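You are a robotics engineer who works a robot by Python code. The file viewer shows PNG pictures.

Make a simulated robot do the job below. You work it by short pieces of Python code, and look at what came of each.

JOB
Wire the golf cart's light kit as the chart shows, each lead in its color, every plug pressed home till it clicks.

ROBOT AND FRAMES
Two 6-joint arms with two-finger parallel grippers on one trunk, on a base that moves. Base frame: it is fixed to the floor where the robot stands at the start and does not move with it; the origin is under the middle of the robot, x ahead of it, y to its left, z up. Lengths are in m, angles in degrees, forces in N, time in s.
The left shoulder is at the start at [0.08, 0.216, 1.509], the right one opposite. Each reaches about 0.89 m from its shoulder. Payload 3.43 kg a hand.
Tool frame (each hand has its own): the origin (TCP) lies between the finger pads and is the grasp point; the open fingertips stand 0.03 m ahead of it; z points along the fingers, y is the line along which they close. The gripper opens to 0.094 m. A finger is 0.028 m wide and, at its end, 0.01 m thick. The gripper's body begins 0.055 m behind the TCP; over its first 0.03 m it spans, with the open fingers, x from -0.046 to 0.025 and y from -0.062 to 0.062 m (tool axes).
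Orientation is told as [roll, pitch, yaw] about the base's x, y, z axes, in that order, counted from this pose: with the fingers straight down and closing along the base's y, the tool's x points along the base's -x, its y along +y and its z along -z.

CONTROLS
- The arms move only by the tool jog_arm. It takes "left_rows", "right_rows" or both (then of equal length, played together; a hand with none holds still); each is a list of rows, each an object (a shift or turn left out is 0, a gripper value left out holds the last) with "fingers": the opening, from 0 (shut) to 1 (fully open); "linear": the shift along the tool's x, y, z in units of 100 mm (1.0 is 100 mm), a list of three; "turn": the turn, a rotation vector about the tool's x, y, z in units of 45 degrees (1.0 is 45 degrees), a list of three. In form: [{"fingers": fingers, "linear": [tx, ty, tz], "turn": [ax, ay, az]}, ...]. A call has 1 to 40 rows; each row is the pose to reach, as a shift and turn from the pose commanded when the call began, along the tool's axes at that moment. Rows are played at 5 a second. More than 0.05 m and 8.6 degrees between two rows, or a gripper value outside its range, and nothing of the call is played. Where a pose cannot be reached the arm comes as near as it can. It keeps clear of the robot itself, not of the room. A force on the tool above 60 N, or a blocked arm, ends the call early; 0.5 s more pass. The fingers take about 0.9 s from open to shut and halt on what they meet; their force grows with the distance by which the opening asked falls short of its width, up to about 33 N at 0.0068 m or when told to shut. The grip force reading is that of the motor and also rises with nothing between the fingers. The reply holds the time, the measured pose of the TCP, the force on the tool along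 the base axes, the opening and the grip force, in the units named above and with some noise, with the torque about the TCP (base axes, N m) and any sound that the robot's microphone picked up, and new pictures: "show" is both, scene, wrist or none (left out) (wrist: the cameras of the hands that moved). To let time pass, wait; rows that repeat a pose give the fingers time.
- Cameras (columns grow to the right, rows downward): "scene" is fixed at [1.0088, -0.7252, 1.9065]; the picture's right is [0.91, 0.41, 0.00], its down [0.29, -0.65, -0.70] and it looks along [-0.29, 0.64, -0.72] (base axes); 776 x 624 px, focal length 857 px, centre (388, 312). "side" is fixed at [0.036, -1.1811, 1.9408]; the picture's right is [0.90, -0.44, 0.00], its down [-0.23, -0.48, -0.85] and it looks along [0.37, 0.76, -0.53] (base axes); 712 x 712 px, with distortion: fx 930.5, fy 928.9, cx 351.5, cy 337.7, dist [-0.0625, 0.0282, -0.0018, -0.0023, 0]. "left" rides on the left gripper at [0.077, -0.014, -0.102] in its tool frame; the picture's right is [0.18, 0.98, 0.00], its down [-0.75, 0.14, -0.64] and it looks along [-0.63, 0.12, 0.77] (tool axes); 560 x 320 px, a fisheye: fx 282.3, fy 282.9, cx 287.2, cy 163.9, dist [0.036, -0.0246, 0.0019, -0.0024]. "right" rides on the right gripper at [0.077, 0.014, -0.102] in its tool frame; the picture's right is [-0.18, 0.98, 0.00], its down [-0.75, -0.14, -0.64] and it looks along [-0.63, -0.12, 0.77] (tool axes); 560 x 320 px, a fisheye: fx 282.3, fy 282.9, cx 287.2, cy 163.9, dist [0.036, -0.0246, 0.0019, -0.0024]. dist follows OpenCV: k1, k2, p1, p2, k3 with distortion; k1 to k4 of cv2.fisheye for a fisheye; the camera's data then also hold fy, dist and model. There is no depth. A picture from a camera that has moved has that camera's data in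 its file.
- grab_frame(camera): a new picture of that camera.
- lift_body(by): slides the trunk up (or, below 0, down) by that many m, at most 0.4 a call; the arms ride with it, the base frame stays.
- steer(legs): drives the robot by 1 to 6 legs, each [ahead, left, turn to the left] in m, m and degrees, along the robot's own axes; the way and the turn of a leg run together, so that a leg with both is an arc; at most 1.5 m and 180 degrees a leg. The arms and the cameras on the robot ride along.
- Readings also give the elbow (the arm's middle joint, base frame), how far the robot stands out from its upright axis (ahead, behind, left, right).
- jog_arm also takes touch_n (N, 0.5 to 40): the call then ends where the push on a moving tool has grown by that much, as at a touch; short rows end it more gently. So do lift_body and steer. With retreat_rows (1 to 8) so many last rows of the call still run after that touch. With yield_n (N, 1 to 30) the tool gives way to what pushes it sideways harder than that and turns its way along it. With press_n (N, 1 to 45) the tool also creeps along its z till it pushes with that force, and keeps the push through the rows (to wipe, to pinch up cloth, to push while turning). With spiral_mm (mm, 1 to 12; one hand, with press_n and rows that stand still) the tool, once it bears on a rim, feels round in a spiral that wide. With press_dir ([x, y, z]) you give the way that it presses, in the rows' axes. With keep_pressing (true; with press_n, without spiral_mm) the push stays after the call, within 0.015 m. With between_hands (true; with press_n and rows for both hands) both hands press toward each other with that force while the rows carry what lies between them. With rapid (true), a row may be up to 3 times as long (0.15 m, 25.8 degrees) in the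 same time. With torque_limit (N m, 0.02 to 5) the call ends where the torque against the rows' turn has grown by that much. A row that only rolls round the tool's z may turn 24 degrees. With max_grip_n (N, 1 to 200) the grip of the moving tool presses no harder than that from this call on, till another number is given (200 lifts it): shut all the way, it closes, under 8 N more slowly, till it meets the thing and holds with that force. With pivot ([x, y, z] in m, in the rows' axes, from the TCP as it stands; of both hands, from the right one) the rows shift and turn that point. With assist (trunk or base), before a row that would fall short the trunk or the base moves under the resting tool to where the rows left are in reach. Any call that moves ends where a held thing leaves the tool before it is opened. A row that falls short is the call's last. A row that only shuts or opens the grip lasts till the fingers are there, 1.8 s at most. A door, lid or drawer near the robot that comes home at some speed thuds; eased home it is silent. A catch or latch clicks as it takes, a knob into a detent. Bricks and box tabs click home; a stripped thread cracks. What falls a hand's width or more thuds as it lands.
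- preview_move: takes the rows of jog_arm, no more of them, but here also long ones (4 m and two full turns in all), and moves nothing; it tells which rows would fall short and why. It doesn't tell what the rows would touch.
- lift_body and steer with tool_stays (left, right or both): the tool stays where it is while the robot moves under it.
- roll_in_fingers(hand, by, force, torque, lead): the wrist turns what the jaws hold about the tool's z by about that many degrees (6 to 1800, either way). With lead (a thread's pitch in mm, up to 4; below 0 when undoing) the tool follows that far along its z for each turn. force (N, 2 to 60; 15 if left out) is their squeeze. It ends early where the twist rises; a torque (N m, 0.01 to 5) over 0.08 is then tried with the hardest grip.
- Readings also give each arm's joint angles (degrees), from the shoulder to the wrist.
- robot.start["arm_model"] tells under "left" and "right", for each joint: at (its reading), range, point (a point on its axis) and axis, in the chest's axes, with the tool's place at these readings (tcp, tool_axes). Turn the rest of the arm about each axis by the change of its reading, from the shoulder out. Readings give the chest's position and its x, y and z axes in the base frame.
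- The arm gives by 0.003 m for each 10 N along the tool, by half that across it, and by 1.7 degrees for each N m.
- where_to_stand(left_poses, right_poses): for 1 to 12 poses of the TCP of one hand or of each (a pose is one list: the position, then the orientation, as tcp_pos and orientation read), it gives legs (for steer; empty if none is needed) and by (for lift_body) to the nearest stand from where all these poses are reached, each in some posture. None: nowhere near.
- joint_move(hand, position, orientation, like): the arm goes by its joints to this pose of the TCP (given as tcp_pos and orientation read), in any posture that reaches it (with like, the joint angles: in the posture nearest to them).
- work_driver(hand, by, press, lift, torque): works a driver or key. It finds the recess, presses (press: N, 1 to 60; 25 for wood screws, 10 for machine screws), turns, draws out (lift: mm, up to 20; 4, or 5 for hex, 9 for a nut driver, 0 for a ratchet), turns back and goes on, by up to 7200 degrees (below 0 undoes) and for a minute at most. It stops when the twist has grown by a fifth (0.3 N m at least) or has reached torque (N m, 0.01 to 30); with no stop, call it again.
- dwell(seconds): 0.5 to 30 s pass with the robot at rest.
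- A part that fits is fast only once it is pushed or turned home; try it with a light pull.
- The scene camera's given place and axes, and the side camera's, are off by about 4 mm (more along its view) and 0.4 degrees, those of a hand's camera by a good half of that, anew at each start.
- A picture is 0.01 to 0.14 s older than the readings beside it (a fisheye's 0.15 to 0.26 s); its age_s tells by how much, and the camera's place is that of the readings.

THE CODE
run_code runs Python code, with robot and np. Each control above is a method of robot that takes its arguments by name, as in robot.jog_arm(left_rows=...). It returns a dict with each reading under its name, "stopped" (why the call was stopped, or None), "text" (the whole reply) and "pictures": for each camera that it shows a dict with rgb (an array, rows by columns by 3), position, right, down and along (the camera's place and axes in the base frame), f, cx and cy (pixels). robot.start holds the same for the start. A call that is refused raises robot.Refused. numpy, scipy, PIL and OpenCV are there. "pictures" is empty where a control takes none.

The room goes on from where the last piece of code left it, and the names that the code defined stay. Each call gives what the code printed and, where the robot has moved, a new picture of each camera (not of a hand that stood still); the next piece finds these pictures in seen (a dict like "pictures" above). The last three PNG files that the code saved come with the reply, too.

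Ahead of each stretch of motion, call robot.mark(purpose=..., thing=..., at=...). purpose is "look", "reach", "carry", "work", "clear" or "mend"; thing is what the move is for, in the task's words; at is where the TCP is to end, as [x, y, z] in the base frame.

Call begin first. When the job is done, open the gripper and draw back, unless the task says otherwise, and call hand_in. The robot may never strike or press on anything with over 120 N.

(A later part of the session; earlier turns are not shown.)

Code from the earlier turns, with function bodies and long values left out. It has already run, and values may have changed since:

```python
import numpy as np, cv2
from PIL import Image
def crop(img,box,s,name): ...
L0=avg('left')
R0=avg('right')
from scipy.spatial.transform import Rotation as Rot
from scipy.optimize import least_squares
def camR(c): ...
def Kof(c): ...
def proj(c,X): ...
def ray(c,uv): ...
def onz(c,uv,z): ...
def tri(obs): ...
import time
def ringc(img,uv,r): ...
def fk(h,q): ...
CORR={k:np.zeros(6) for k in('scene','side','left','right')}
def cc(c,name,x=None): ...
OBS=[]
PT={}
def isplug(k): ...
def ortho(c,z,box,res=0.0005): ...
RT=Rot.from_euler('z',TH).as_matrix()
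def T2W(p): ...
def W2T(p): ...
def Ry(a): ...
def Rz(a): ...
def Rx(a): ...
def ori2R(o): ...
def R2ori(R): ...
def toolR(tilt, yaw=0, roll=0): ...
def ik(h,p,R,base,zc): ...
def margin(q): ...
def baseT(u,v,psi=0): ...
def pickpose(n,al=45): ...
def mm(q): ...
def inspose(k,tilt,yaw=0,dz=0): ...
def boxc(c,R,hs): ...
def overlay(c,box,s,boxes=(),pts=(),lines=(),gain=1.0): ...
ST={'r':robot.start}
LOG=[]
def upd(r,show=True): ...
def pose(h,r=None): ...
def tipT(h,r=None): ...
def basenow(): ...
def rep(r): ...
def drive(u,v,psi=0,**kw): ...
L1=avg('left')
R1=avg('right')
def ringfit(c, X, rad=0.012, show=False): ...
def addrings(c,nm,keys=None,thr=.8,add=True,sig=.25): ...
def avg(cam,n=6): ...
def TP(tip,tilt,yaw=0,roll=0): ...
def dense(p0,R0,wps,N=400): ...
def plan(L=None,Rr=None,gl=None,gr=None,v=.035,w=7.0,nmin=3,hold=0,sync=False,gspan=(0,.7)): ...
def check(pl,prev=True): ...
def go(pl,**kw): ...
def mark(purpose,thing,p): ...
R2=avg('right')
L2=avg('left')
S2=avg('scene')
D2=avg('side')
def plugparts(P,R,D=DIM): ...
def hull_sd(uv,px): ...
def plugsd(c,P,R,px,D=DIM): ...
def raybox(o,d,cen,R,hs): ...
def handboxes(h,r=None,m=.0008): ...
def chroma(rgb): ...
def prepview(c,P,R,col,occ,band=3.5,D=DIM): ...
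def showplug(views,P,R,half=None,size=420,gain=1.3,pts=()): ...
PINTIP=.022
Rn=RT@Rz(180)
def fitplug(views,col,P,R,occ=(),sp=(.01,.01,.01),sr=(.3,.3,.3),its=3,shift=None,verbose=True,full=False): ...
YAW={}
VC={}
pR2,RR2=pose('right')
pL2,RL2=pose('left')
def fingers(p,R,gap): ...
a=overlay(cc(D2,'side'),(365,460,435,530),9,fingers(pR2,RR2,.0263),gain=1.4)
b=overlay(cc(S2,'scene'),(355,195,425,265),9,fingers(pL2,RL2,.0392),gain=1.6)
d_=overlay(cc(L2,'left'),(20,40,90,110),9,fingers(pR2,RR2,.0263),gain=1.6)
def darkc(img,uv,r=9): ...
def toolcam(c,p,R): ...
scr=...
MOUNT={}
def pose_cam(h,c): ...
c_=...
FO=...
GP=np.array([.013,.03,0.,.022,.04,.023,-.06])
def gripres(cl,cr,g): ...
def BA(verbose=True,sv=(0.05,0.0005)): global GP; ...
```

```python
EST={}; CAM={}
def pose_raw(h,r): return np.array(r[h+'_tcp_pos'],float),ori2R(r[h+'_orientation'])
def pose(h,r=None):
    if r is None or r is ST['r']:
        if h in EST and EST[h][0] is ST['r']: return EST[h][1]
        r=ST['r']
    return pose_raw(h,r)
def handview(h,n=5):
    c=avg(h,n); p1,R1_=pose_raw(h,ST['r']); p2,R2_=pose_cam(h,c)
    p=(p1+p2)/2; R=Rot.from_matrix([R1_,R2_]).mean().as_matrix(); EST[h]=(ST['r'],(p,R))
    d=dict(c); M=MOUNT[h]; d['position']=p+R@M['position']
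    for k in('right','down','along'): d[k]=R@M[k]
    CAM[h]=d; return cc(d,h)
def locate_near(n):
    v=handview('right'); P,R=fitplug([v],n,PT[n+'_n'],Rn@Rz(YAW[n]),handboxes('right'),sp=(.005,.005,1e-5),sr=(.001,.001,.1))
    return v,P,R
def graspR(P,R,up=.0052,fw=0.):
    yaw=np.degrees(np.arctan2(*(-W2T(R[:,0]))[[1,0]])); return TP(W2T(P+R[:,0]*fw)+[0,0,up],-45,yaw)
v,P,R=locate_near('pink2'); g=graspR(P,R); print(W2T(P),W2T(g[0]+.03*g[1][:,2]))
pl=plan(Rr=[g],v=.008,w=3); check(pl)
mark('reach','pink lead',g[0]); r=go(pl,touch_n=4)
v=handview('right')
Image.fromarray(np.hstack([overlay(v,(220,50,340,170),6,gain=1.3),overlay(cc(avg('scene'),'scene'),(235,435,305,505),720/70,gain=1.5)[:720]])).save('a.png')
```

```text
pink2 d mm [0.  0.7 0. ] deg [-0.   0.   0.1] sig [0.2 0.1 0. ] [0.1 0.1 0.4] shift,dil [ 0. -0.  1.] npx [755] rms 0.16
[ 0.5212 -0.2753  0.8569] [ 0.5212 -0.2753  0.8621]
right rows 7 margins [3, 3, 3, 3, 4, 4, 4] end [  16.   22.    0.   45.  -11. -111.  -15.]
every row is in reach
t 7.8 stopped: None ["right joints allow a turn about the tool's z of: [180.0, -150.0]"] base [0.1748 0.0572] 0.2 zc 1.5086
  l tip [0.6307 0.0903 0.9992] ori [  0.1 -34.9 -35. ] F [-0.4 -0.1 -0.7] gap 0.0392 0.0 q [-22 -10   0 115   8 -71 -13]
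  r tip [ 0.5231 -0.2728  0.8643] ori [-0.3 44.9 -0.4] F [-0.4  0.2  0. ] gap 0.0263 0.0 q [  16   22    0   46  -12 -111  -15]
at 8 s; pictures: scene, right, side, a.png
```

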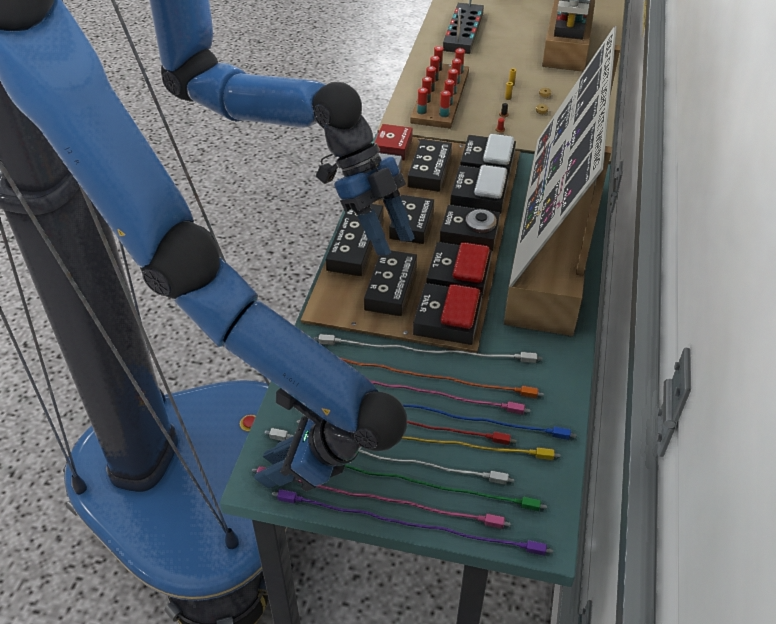

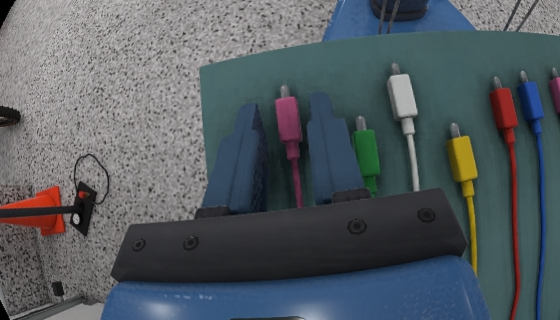

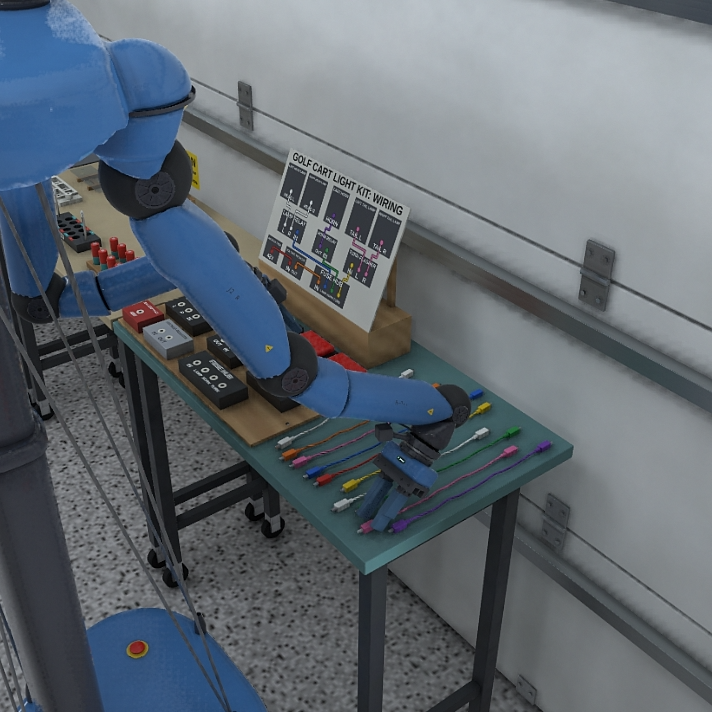

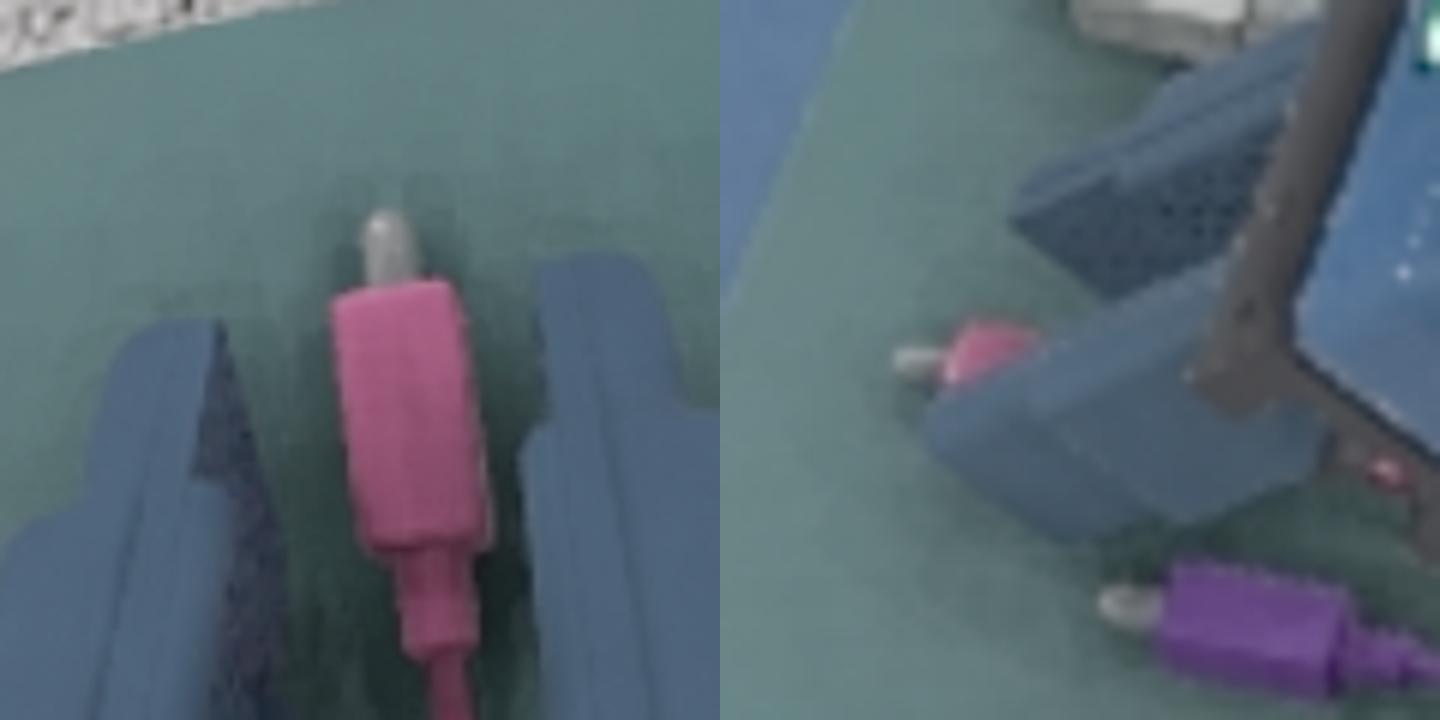

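```python
print('est',tipT('right'),tipT('right',dict(ST['r'])))
v,P,R=locate_near('pink2'); g=graspR(P,R,up=.0048); print(W2T(P),W2T(g[0]+.03*g[1][:,2]))
R3=CAM['right']
for n in('white2','yellow','red','blue','pink2'):
    P_,R_,x=fitplug([v],n,PT[n+'_n'],Rn@Rz(YAW[n]),handboxes('right'),sp=(1e-5,)*3,sr=(.001,.001,.02),shift=[5],full=True)
    if n!='white2': OBS.append((R3,'right',n+'_n',proj(v,P_)[0]+x[6:8],.4))
pl=plan(Rr=[g],v=.002,w=3); rows=pl[0]['right_rows']; rows.append(dict(rows[-1],fingers=0.0)); print(len(rows))
r=go(pl,touch_n=5)
v=handview('right'); print('est',tipT('right'))
Image.fromarray(np.hstack([overlay(v,(220,50,340,170),6,gain=1.3),overlay(cc(avg('scene'),'scene'),(235,435,305,505),720/70,gain=1.5)[:720]])).save('a.png')
```

```text
est [ 0.5223 -0.2728  0.8635] [ 0.5231 -0.2728  0.8643]
pink2 d mm [ 0.3 -2.1  0. ] deg [-0.   0.   0.1] sig [0.1 0.1 0. ] [0.1 0.1 0.3] shift,dil [ 0.  -0.   0.9] npx [925] rms 0.17
[ 0.5209 -0.2725  0.8569] [ 0.5209 -0.2725  0.8617]
white2 d mm [-0.  0.  0.] deg [-0.  -0.   0.4] sig [0. 0. 0.] [0.1 0.1 0.4] shift,dil [ 2.9 -0.  -0.6] npx [855] rms 0.37
yellow d mm [ 0. -0.  0.] deg [0.  0.  0.4] sig [0. 0. 0.] [0.1 0.1 0.8] shift,dil [ 1.5 -2.4  0.5] npx [481] rms 0.18
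red d mm [0. 0. 0.] deg [-0.   0.   0.2] sig [0. 0. 0.] [0.1 0.1 0.5] shift,dil [ 1.  -0.4  0.5] npx [857] rms 0.17
blue d mm [0. 0. 0.] deg [0.  0.  0.3] sig [0. 0. 0.] [0.1 0.1 0.6] shift,dil [ 0.6 -0.6  0.5] npx [800] rms 0.15
pink2 d mm [-0. -0.  0.] deg [0.  0.  0.2] sig [0. 0. 0.] [0.1 0.1 0.3] shift,dil [ 3.5 -1.1  0.8] npx [918] rms 0.17
4
t 9.1 stopped: None ["right joints allow a turn about the tool's z of: [180.0, -150.0]"] base [0.1748 0.0572] 0.2 zc 1.5086
  l tip [0.6307 0.0902 0.9992] ori [  0.1 -34.9 -35. ] F [0.5 0.3 0.5] gap 0.0392 0.0 q [-22 -10   0 115   8 -71 -13]
  r tip [ 0.5207 -0.2721  0.8623] ori [-0.1 45.  -1. ] F [-0.6 -0.2 -0.6] gap 0.0115 33.0 q [  16   22    0   46  -11 -111  -14]
est [ 0.5208 -0.2728  0.8625]
at 9 s; pictures: scene, right, side, a.png
```

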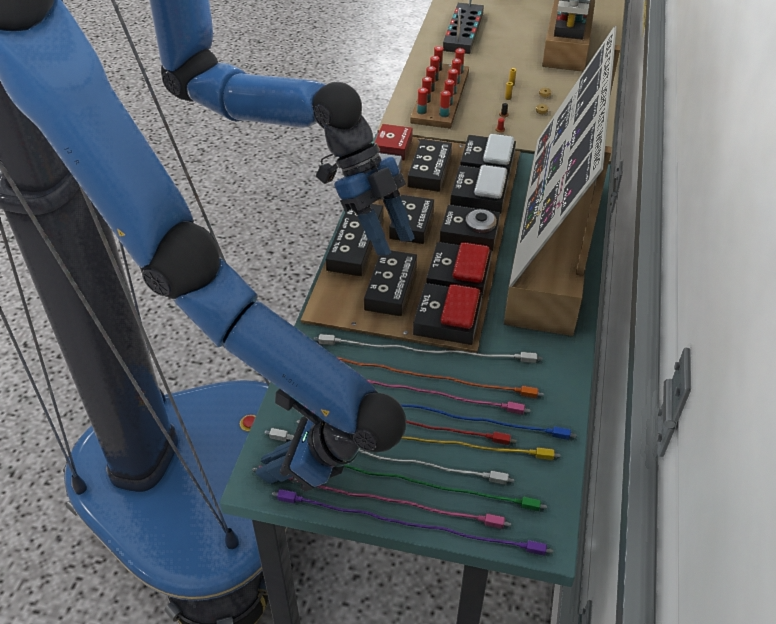

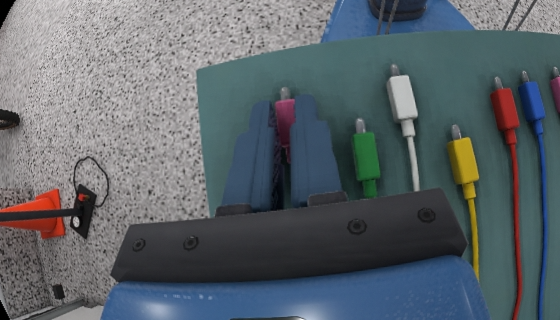

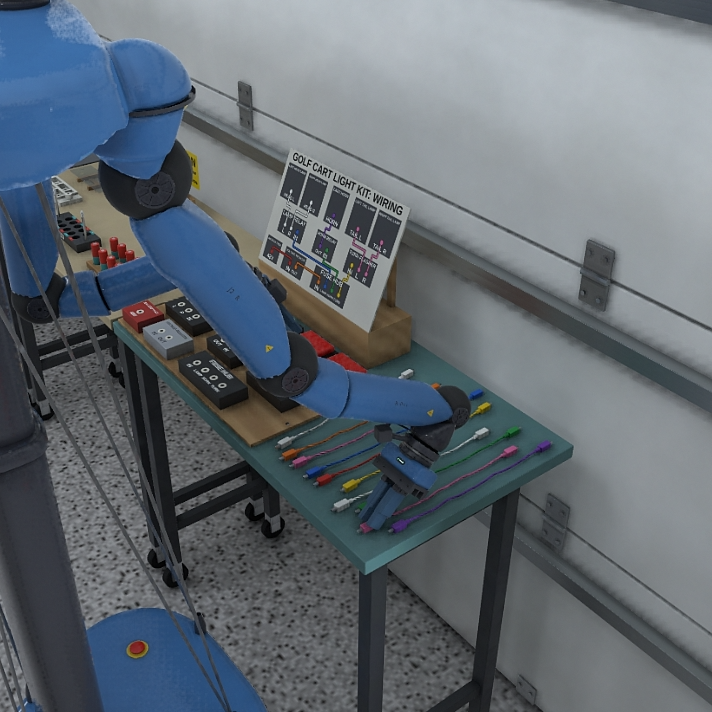

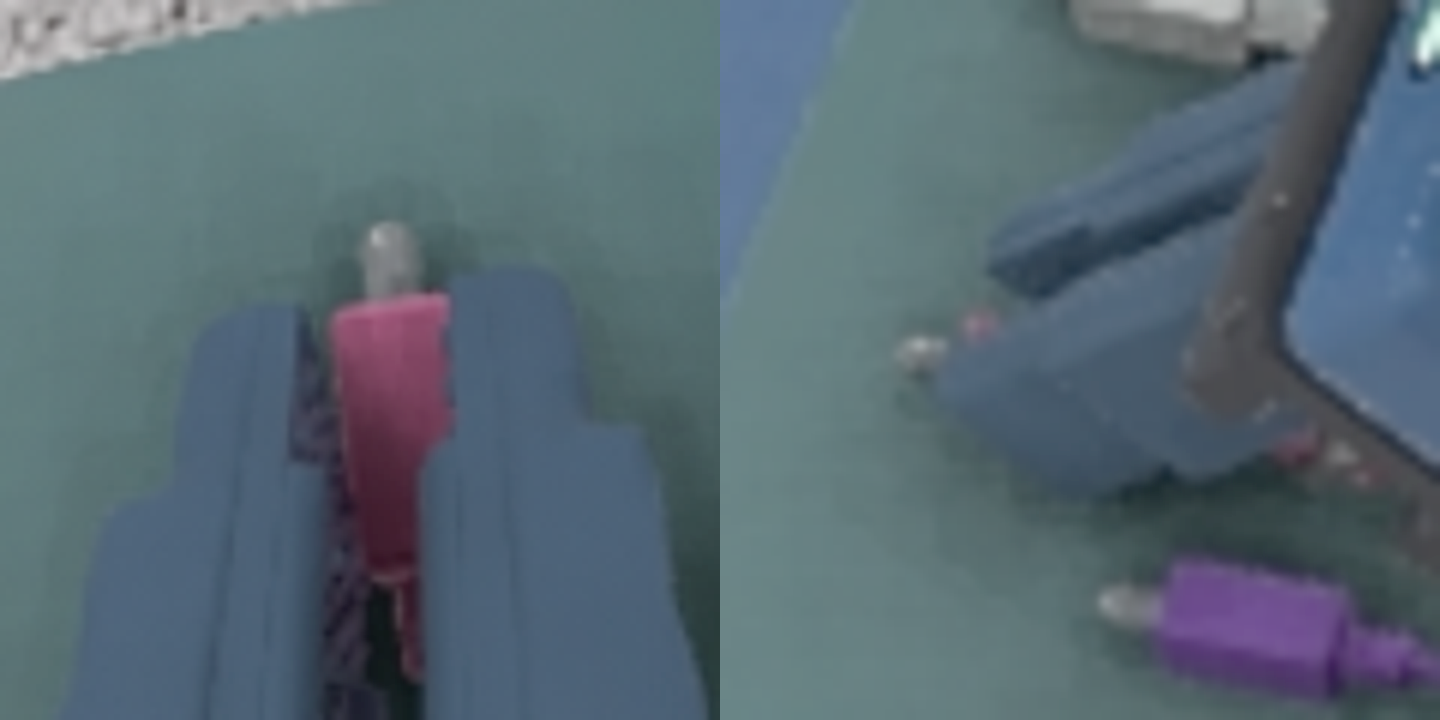

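```python
HELD={}
def hold(h,P,R):
    p,Rh=pose(h); HELD[h]=(Rh.T@(P-p),Rh.T@R); print('in hand',h,(HELD[h][0]*1e3).round(1),'axis',HELD[h][1][:,0],'tip',((HELD[h][0]+HELD[h][1][:,0]*PINTIP)*1e3).round(1))
def held(h):
    p,Rh=pose(h); return p+Rh@HELD[h][0],Rh@HELD[h][1]
P,R=fitplug([v],'pink2',P,R,handboxes('right'),sp=(.003,.003,1e-5),sr=(.001,.001,.02)); hold('right',P,R)
R4=CAM['right']; R4H=HELD['right']
pl=plan(Rr=[TP([0.548,-0.273,0.895],-35),TP([0.635,-0.274,1.0],-6),TP([0.69,-0.27,1.14],27,20),TP([0.68,-0.21,1.185],41,42),TP([0.67,-0.135,1.19],45,50)],v=.022,w=5.5)
check(pl)
```

```text
pink2 d mm [ 0.3  0.5 -0. ] deg [ 0.   0.  -0.5] sig [0.1 0.2 0. ] [0.1 0.1 0.5] shift,dil [-0.   0.   0.1] npx [329] rms 0.32
in hand right [-3.8 -0.2 34.1] axis [0.7068 0.0016 0.7074] tip [11.7 -0.1 49.7]
right rows 30 margins [3, 2, 1, 0, 0, -1, -1, -1, -1, -1, 0, 0, 0, 1, 1, 2, 2, 3, 3, 3, 3, 2, 2, 2, 3, 4, 4, 5, 5, 5] end [  19.    7.    0.  130.   44. -109.  -43.]
right hand would fall short: row 6, 7, 8, 9, 10 (row 6: joint 5 at its end (1 is at the shoulder); short by 0.022 m and 4.0 degrees; another posture of the arm reaches the last pose; with assist the robot looks for a place from which the rows are in reach)
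at 9 s; pictures: scene, side
```

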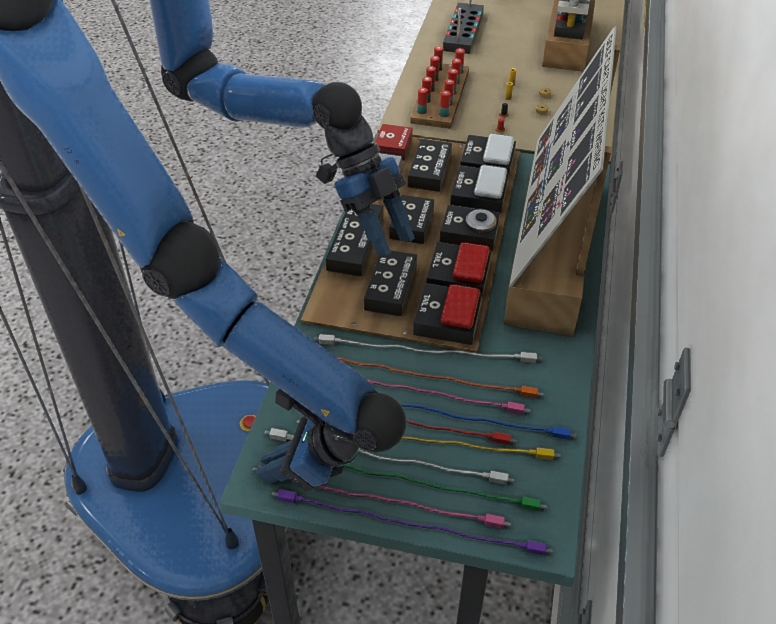

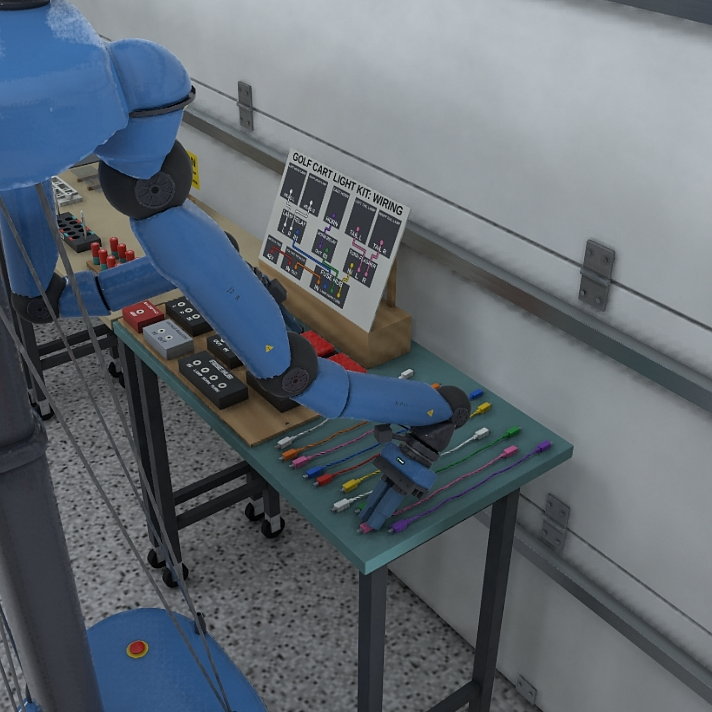

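```python
wp=[TP([0.562,-0.273,0.893],-31),TP([0.655,-0.274,0.99],2),TP([0.70,-0.27,1.135],32,20),TP([0.69,-0.21,1.185],42,42),TP([0.675,-0.135,1.19],45,50)]
pl=plan(Rr=wp,v=.022,w=5.5); check(pl)
if 'every row' in robot.preview_move(**pl[0])['text']:
    mark('carry','pink lead',wp[-1][0]); r=go(pl)
```

```text
right rows 30 margins [3, 3, 2, 2, 2, 2, 2, 3, 4, 5, 7, 8, 9, 9, 10, 10, 10, 10, 9, 8, 7, 5, 4, 4, 4, 4, 5, 5, 5, 5] end [  19.    7.    0.  129.   44. -109.  -43.]
every row is in reach
t 15.4 stopped: None ["right joints allow a turn about the tool's z of: [210.0, -120.0]"] base [0.1748 0.0572] 0.2 zc 1.5086
  l tip [0.6308 0.0902 0.9992] ori [  0.1 -34.9 -35. ] F [-0.2  0.5 -0.3] gap 0.0392 0.1 q [-22 -10   0 115   8 -71 -13]
  r tip [ 0.6732 -0.1344  1.1905] ori [  0.  -45.1  50.4] F [-0.4 -1.   0.2] gap 0.0115 32.8 q [  19    7    0  129   45 -110  -44]
at 15 s; pictures: scene, right, side
```

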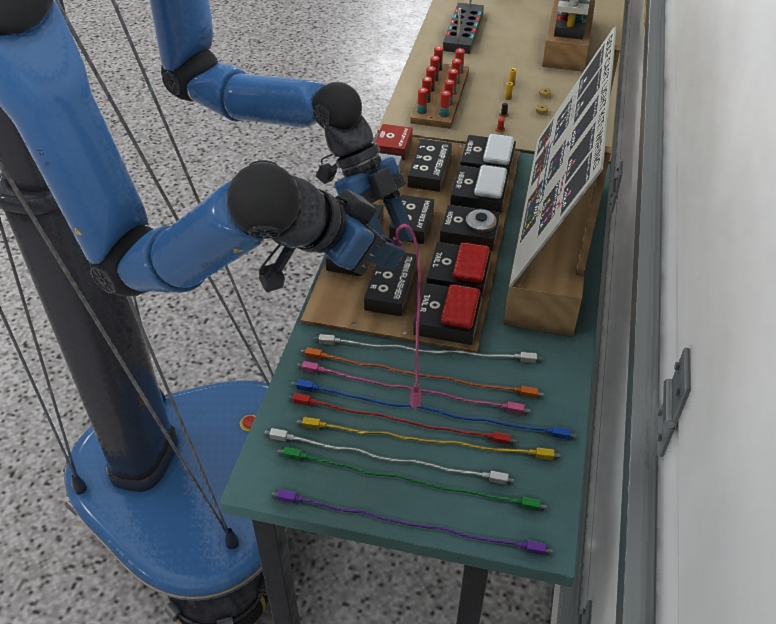

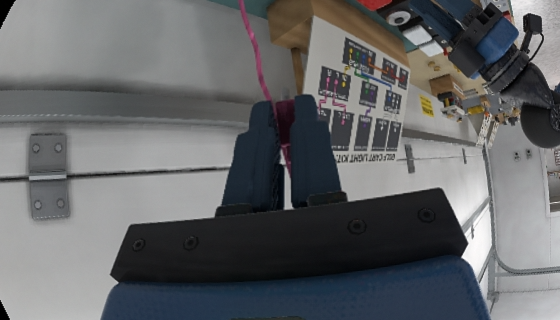

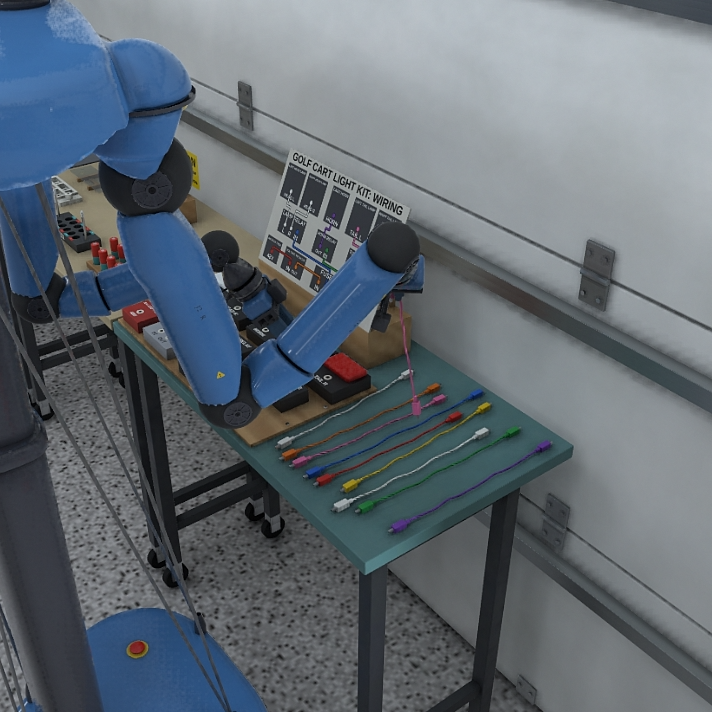

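```python
fr=[]
for i in range(8):
    a=robot.grab_frame(camera='scene')['pictures']['scene']; b=robot.grab_frame(camera='side')['pictures']['side']; c_=robot.grab_frame(camera='left')['pictures']['left']
    fr.append((a,b,c_)); time.sleep(0.13)
Image.fromarray(np.vstack([np.hstack([overlay(f[0],(375,350,455,430),2) for f in fr]),np.hstack([overlay(f[1],(375,365,455,445),2) for f in fr]),np.hstack([overlay(f[2],(130,20,290,180),1) for f in fr])])).save('a.png')
crop(fr[-1][2]['rgb'],(0,0,560,320),2.5,'b.png')
```

```text
at 19 s; pictures: a.png, b.png
```

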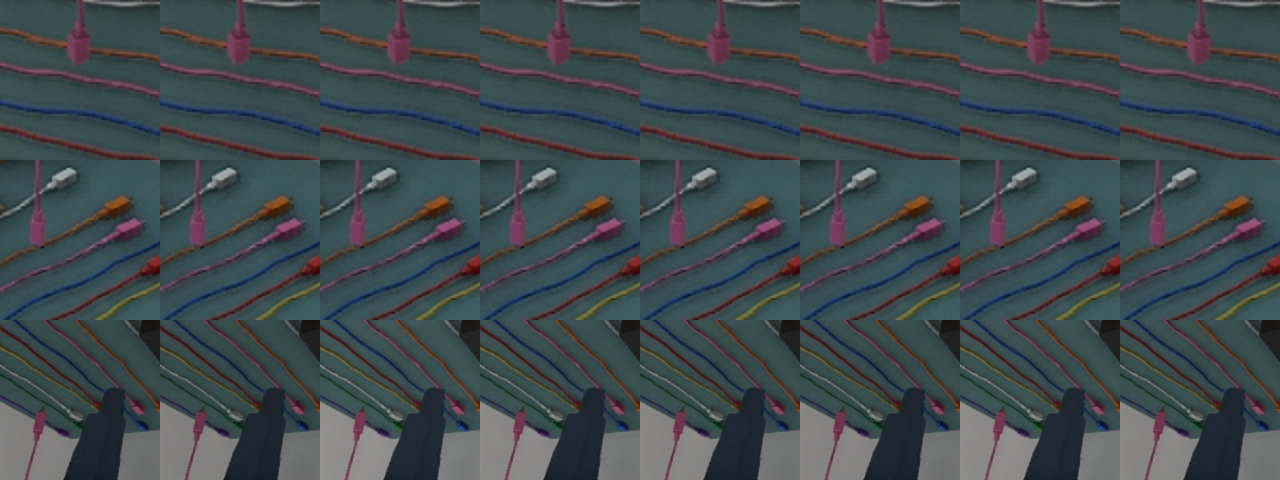

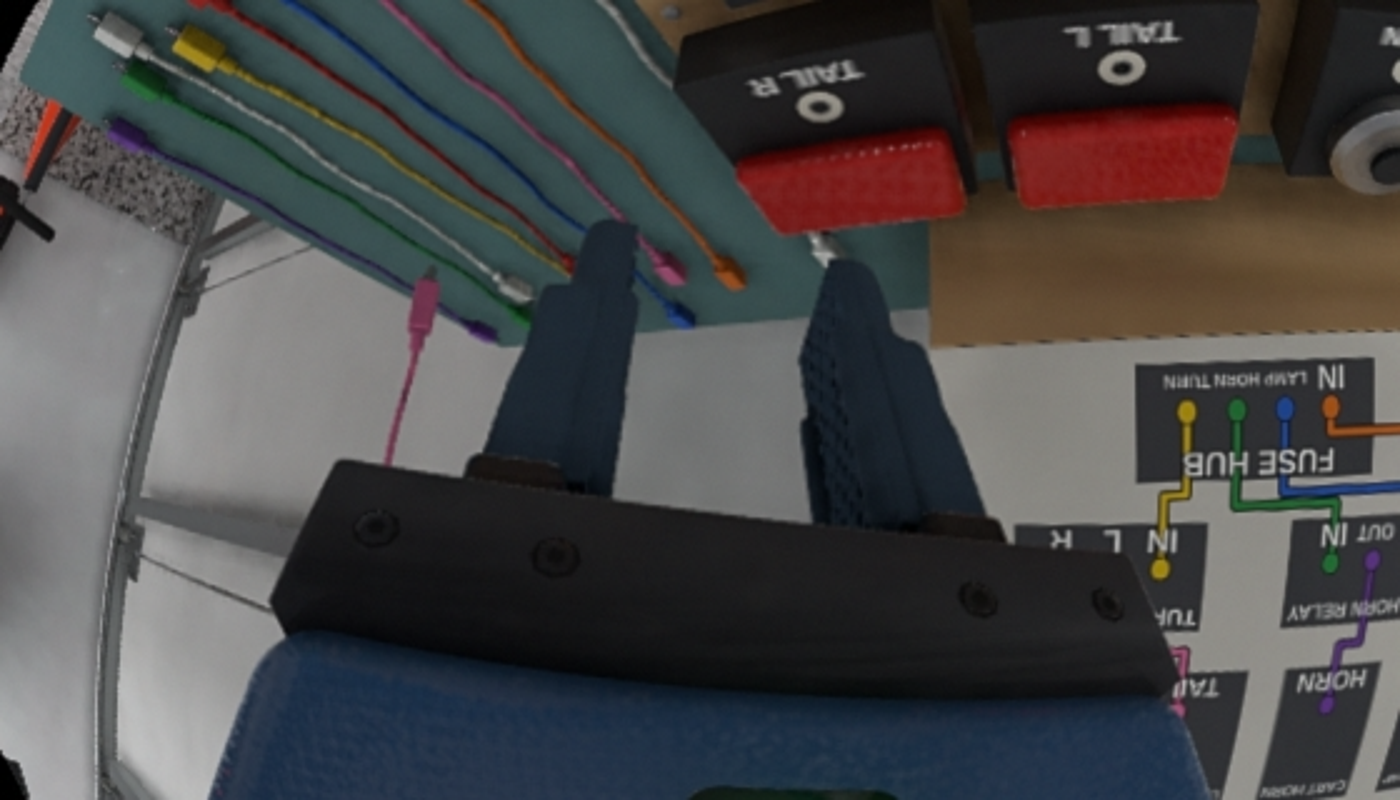

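```python
Sx=cc(avg('scene'),'scene'); Dx=cc(avg('side'),'side'); Lx=handview('left')
X,e=tri([(Sx,(414,374)),(Dx,(393.5,401)),(Lx,(169,122))]); print(W2T(X),e)
def Rdown(yaw): return RT@Rz(yaw)@Ry(90)   # plug x down, y = closing direction at that yaw
for y0 in(-40,-10,-70):
    P,R=fitplug([Sx,Dx,Lx],'pink2',X,Rdown(y0),handboxes('left'),sp=(.01,.01,.01),sr=(.6,.2,.2),shift=[.7,.7,1]); print(W2T(P),W2T(R[:,0]),np.degrees(np.arctan2(-W2T(R[:,1])[0],W2T(R[:,1])[1])))
Image.fromarray(showplug([Sx,Dx,Lx],P,R)).save('a.png')
Rx_=handview('right')
print('held',W2T(held('right')[0]))
Image.fromarray(np.hstack([overlay(Sx,(360,200,460,400),5,pts=[held('right')[0]],gain=1.3),overlay(Dx,(350,230,450,430),5,gain=1.3)])).save('b.png')
Image.fromarray(np.hstack([overlay(Rx_,(220,50,340,170),6,gain=1.8),showplug([Rx_],*held('right'),size=720,gain=1.8)])).save('c.png')
```

```text
[ 0.7039 -0.1162  0.943 ] [array([ 0. , -0.3]), array([ 0.3, -0.3]), array([-0.3, -0.7])]
pink2 d mm [-1.   0.6 -1.2] deg [ 5.2 -2.1 -2.9] sig [1.  0.9 0.9] [3.3 1.7 1.1] shift,dil [-0.1 -0.2  0.1  0.4  0.3  0.3  0.6  0.6 -0.1] npx [277, 239, 396] rms 0.22
[ 0.7034 -0.115   0.9439] [-0.0068 -0.0622 -0.998 ] -45.29434870267888
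pink2 d mm [-1.   1.1 -0.7] deg [34.8 -1.3 -3.4] sig [1.  1.  0.8] [3.4 1.5 1.3] shift,dil [-0.1 -0.2  0.1  0.4  0.3  0.3  0.6  0.6 -0.1] npx [277, 239, 396] rms 0.22
[ 0.7034 -0.115   0.9439] [-0.0067 -0.0616 -0.9981] -44.849762402654875
pink2 d mm [-1.  -0.1 -1.3] deg [-24.4  -2.8  -2.3] sig [1.  0.8 1. ] [3.3 1.8 0.9] shift,dil [-0.1 -0.2  0.1  0.4  0.3  0.3  0.6  0.6 -0.1] npx [277, 239, 399] rms 0.22
[ 0.7034 -0.115   0.9439] [-0.0068 -0.0624 -0.998 ] -45.6083024358348
held [ 0.6774 -0.1301  1.1898]
at 19 s; pictures: a.png, b.png, c.png
```

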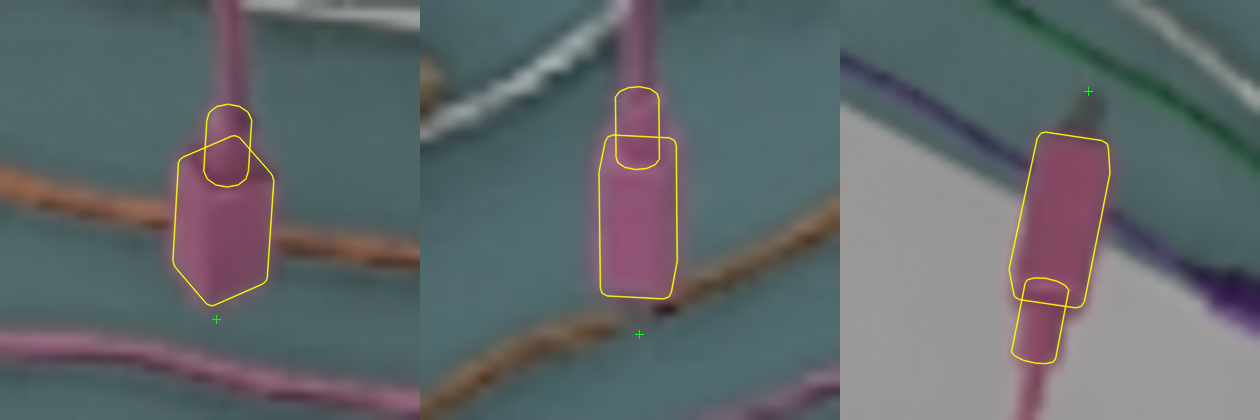

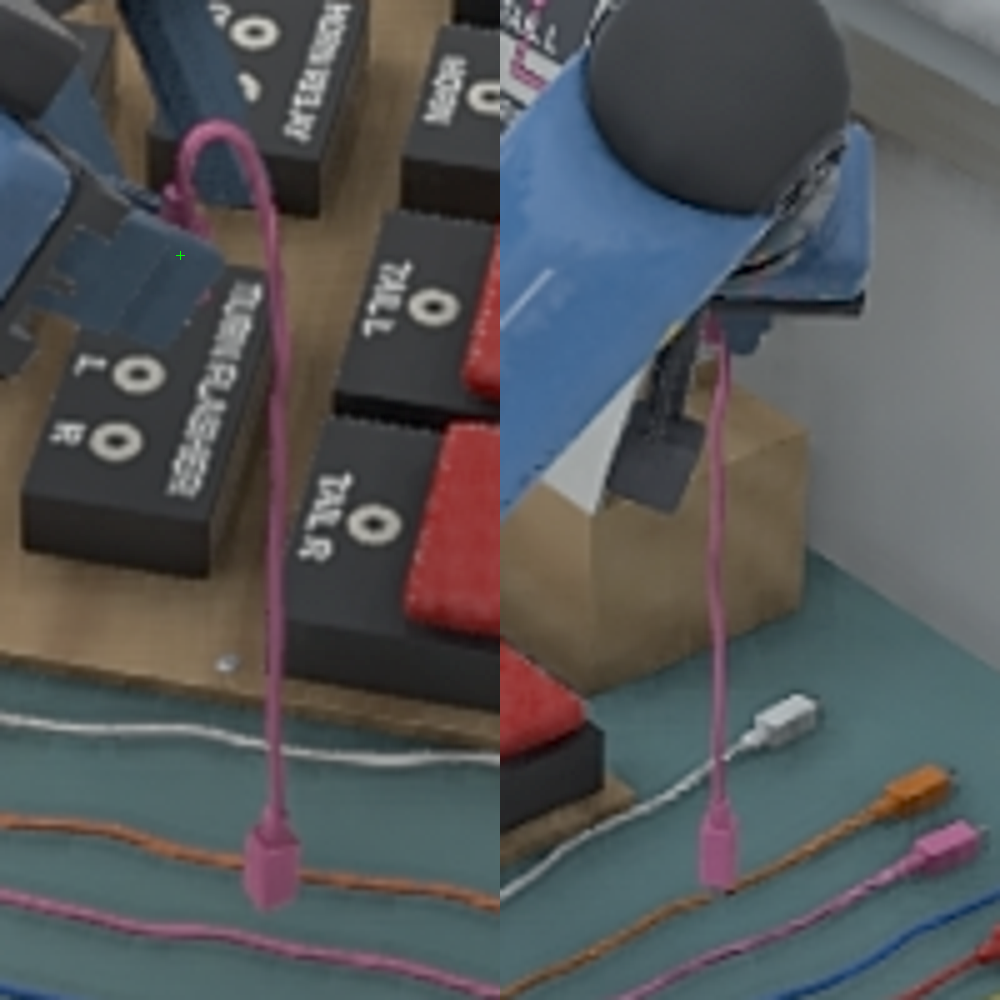

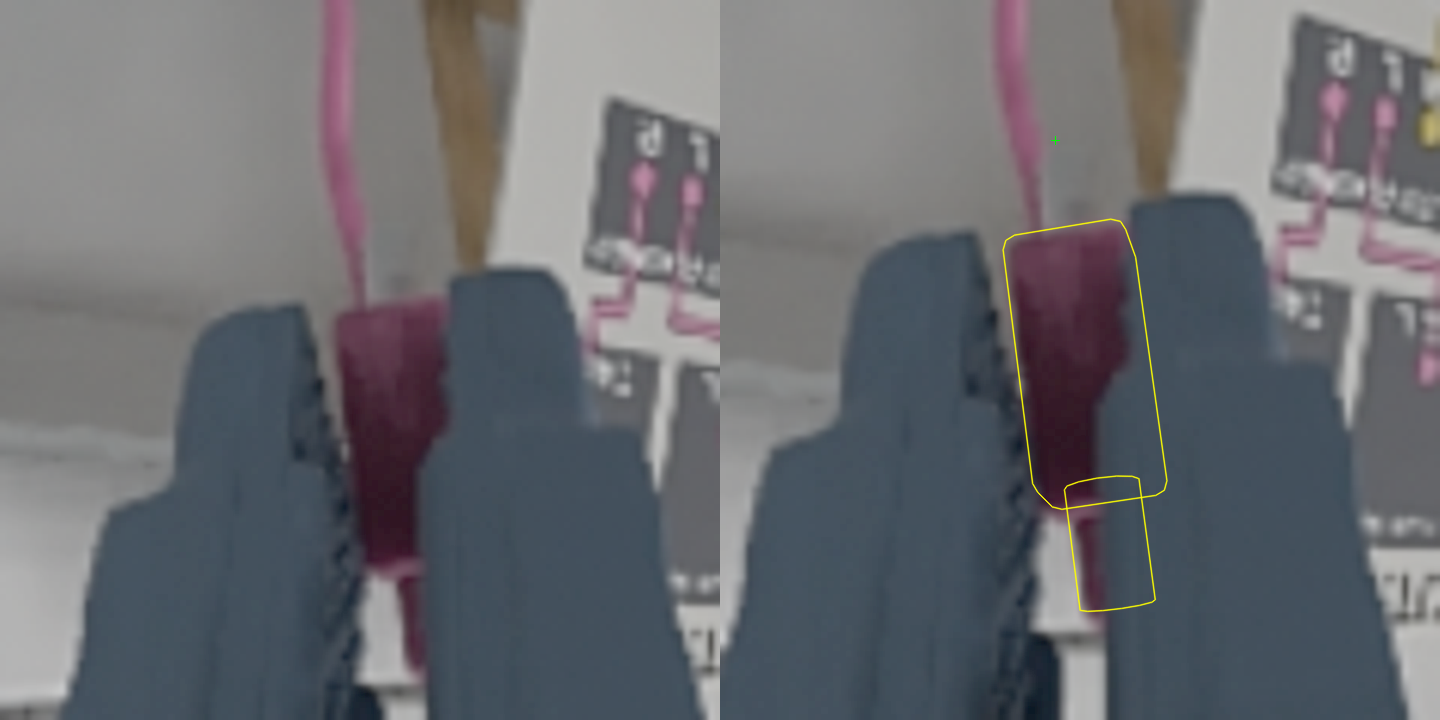

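```python
def hd(y): return np.array([np.cos(np.radians(y)),np.sin(np.radians(y)),0])
Ph=W2T(P); yl=-44
wp=[TP([0.645,-0.02,0.965],35,-41),TP(Ph-0.04*hd(yl),35,yl)]
pl=plan(L=wp,gl=0.05,v=.03); check(pl)
mark('reach','pink lead',wp[-1][0]); r=go(pl)
def film(cams,n,dt=0.0):
    out=[]; t0=time.time()
    for i in range(n):
        out.append((time.time()-t0,[robot.grab_frame(camera=c)['pictures'][c] for c in cams])); time.sleep(dt)
    return out
fr=film(['left','scene'],16,0.03); print([round(f[0],2) for f in fr])
Image.fromarray(np.vstack([np.hstack([overlay(f[1][0],(220,50,380,210),1) for f in fr[k:k+8]]) for k in(0,8)]+[np.hstack([overlay(f[1][1],(375,335,455,415),2) for f in fr[k:k+8]]) for k in(0,8)])).save('a.png')
```

```text
left rows 9 margins [32, 35, 38, 42, 46, 51, 54, 56, 57] end [-40.  10.   0.  82.   3. -58.  -5.]
every row is in reach
t 21.4 stopped: None ["left joints allow a turn about the tool's z of: [160.0, -170.0]"] base [0.1748 0.0572] 0.2 zc 1.5086
  l tip [ 0.6753 -0.0884  0.9445] ori [ -0.1 -35.  -43.9] F [-0.2  0.  -0.3] gap 0.0495 0.0 q [-40  11   0  82   3 -58  -5]
  r tip [ 0.6737 -0.1347  1.1891] ori [  0.  -45.1  50.4] F [-0.2 -1.1  0.1] gap 0.0115 33.2 q [  19    7    0  129   45 -110  -44]
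[0.0, 2.47, 3.28, 4.09, 4.94, 5.8, 6.64, 7.43, 8.25, 9.08, 9.81, 10.58, 11.45, 12.25, 13.07, 13.88]
at 21 s; pictures: scene, left, side, a.png
```

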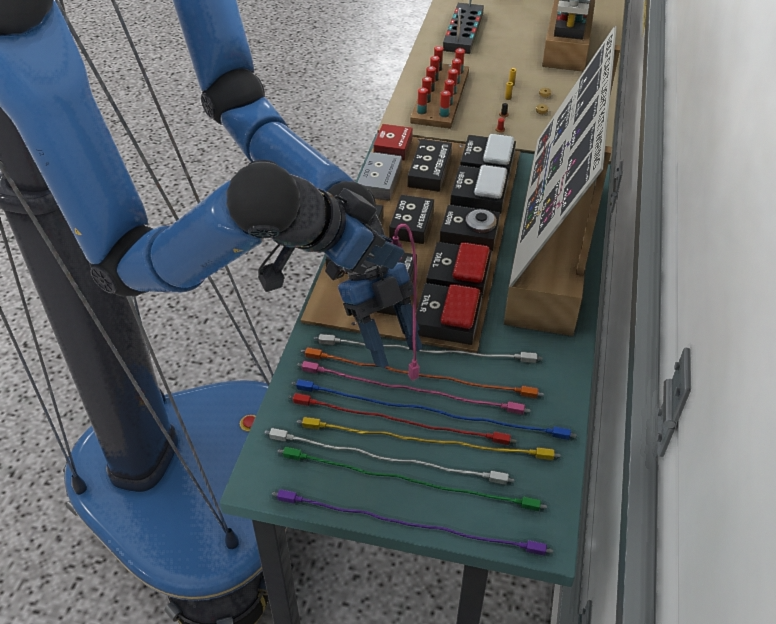

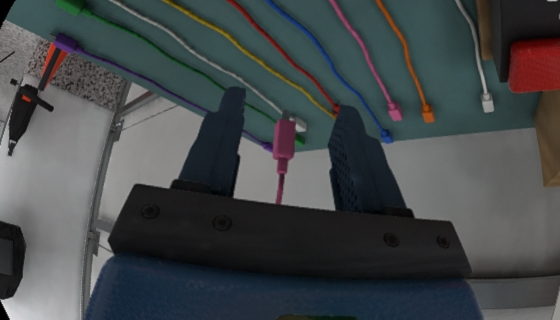

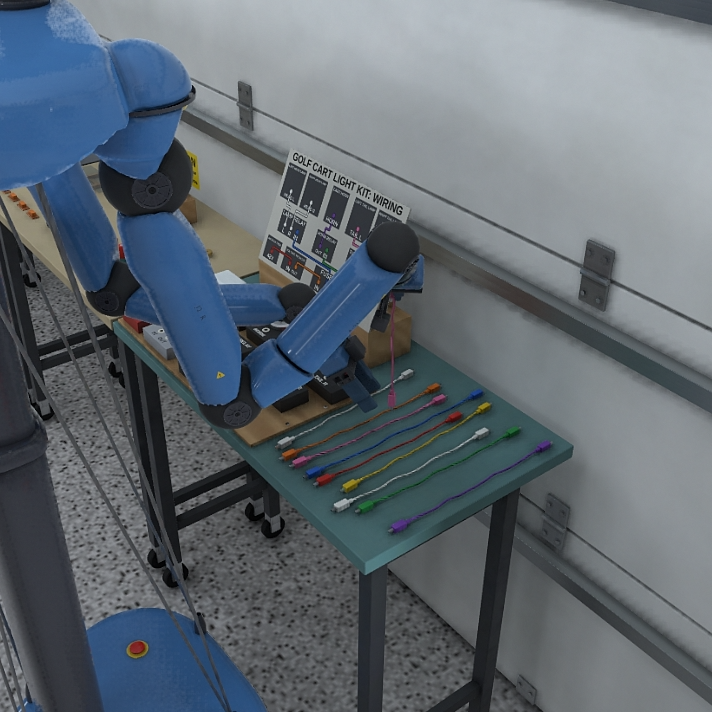

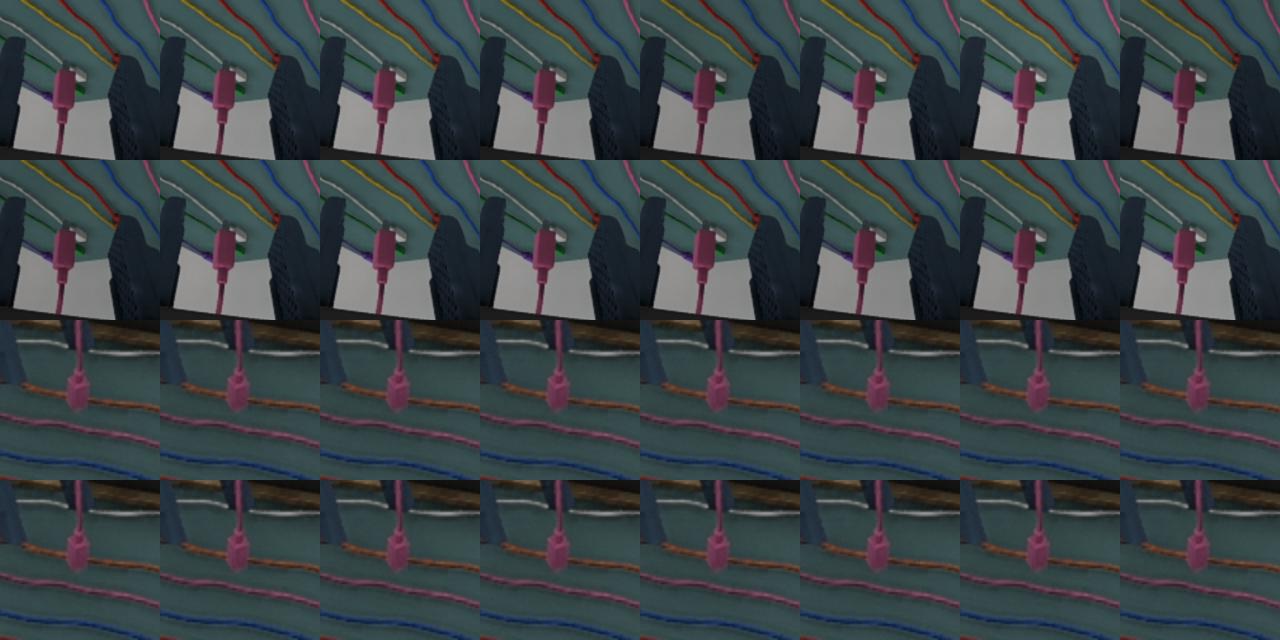

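```python
def views(h,n=4): return [handview(h,n),cc(avg('scene',n),'scene'),cc(avg('side',n),'side')]
def yawof(R): y=W2T(R[:,1]); return np.degrees(np.arctan2(-y[0],y[1]))
V=views('left'); X,e=tri([(V[1],(414,370.5)),(V[2],(392,399)),(V[0],(284,139))]); print(W2T(X),e)
P,R=fitplug(V,'pink2',X,Rdown(-44),handboxes('left'),sp=(.01,.01,.01),sr=(.6,.2,.2),shift=[.05,1,1]); print(W2T(P),W2T(R[:,0]),yawof(R),tipT('left'))
Image.fromarray(showplug(V,P,R)).save('a.png')
```

```text
[ 0.703  -0.1116  0.9445] [array([0.1, 0.1]), array([-0.1,  0. ]), array([-0. ,  0.2])]
pink2 d mm [-0.8 -0.4 -1.4] deg [ 7.3 -0.6 -2.3] sig [0.4 0.1 1. ] [1.9 1.4 0.4] shift,dil [ 0.   0.  -0.1  0.6  0.3  0.8  0.3  0.8  0.4] npx [773, 272, 246] rms 0.23
[ 0.7017 -0.1109  0.9453] [-0.0224 -0.0338 -0.9992] -51.276589904810265 [ 0.6756 -0.0881  0.9449]
at 21 s; pictures: a.png
```

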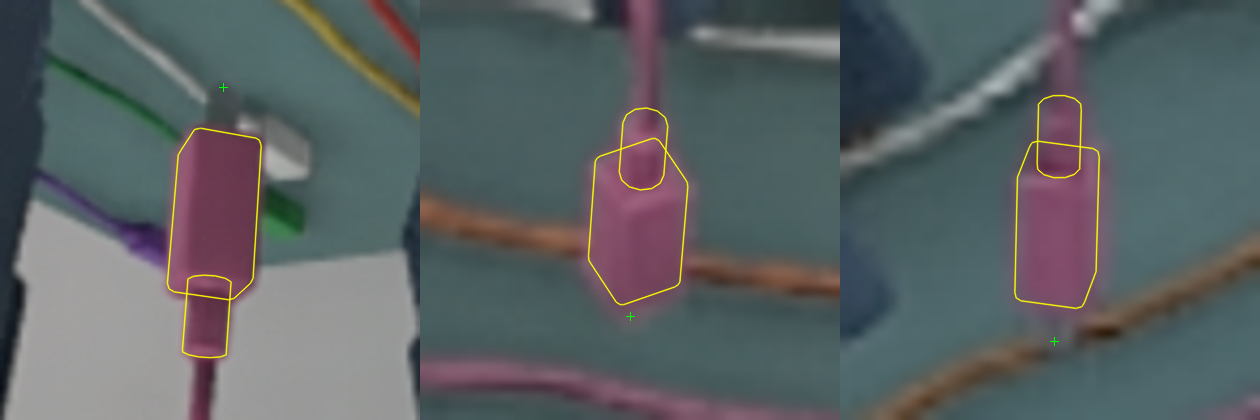

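```python
yl=-48; g=TP(W2T(P)+0.002*hd(yl)+[0,0,-0.001],35,yl)
pl=plan(L=[g],v=.012,w=3,gl=0.03,gspan=(.5,1)); rows=pl[0]['left_rows']; rows.append(dict(rows[-1],fingers=0.0)); print(len(rows))
mark('reach','pink lead',g[0]); r=go(pl)
V=views('left'); Pp=P.copy()
p,Rh=pose('left'); R0_=Rdown(yl)
P,R=fitplug(V,'pink2',P,R0_,handboxes('left'),sp=(.003,.001,.003),sr=(.01,.1,.02),shift=[.05,1,1]); hold('left',P,R)
Image.fromarray(np.vstack([showplug(V,P,R,gain=1.6),np.hstack([overlay(V[0],(235,70,325,160),420/90,gain=1.6),overlay(V[1],(394,350,434,390),420/40,gain=1.6),overlay(V[2],(372,378,412,418),420/40,gain=1.6)])])).save('a.png')
```

```text
6
t 23.5 stopped: None ["left joints allow a turn about the tool's z of: [160.0, -180.0]"] base [0.1748 0.0572] 0.2 zc 1.5086
  l tip [ 0.7027 -0.1133  0.9441] ori [ -0.1 -35.  -48.1] F [ 0.1  0.8 -0.7] gap 0.011 32.8 q [-39  17   0  73   6 -55 -11]
  r tip [ 0.6738 -0.1346  1.1888] ori [  0.  -45.1  50.4] F [-0.7  0.   0.6] gap 0.0115 31.9 q [  19    7    0  129   45 -110  -44]
pink2 d mm [ 0.3 -0.6  0.6] deg [0.1 2.3 2.4] sig [0.6 0.3 1.3] [0.6 3.4 0.8] shift,dil [-0.  -0.   0.5  0.2 -0.  -0.   0.2  0.4  0. ] npx [332, 105, 0] rms 0.3
in hand left [ 0.9 -0.2 27.9] axis [0.6049 0.042  0.7952] tip [14.2  0.7 45.4]
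at 24 s; pictures: scene, left, side, a.png
```

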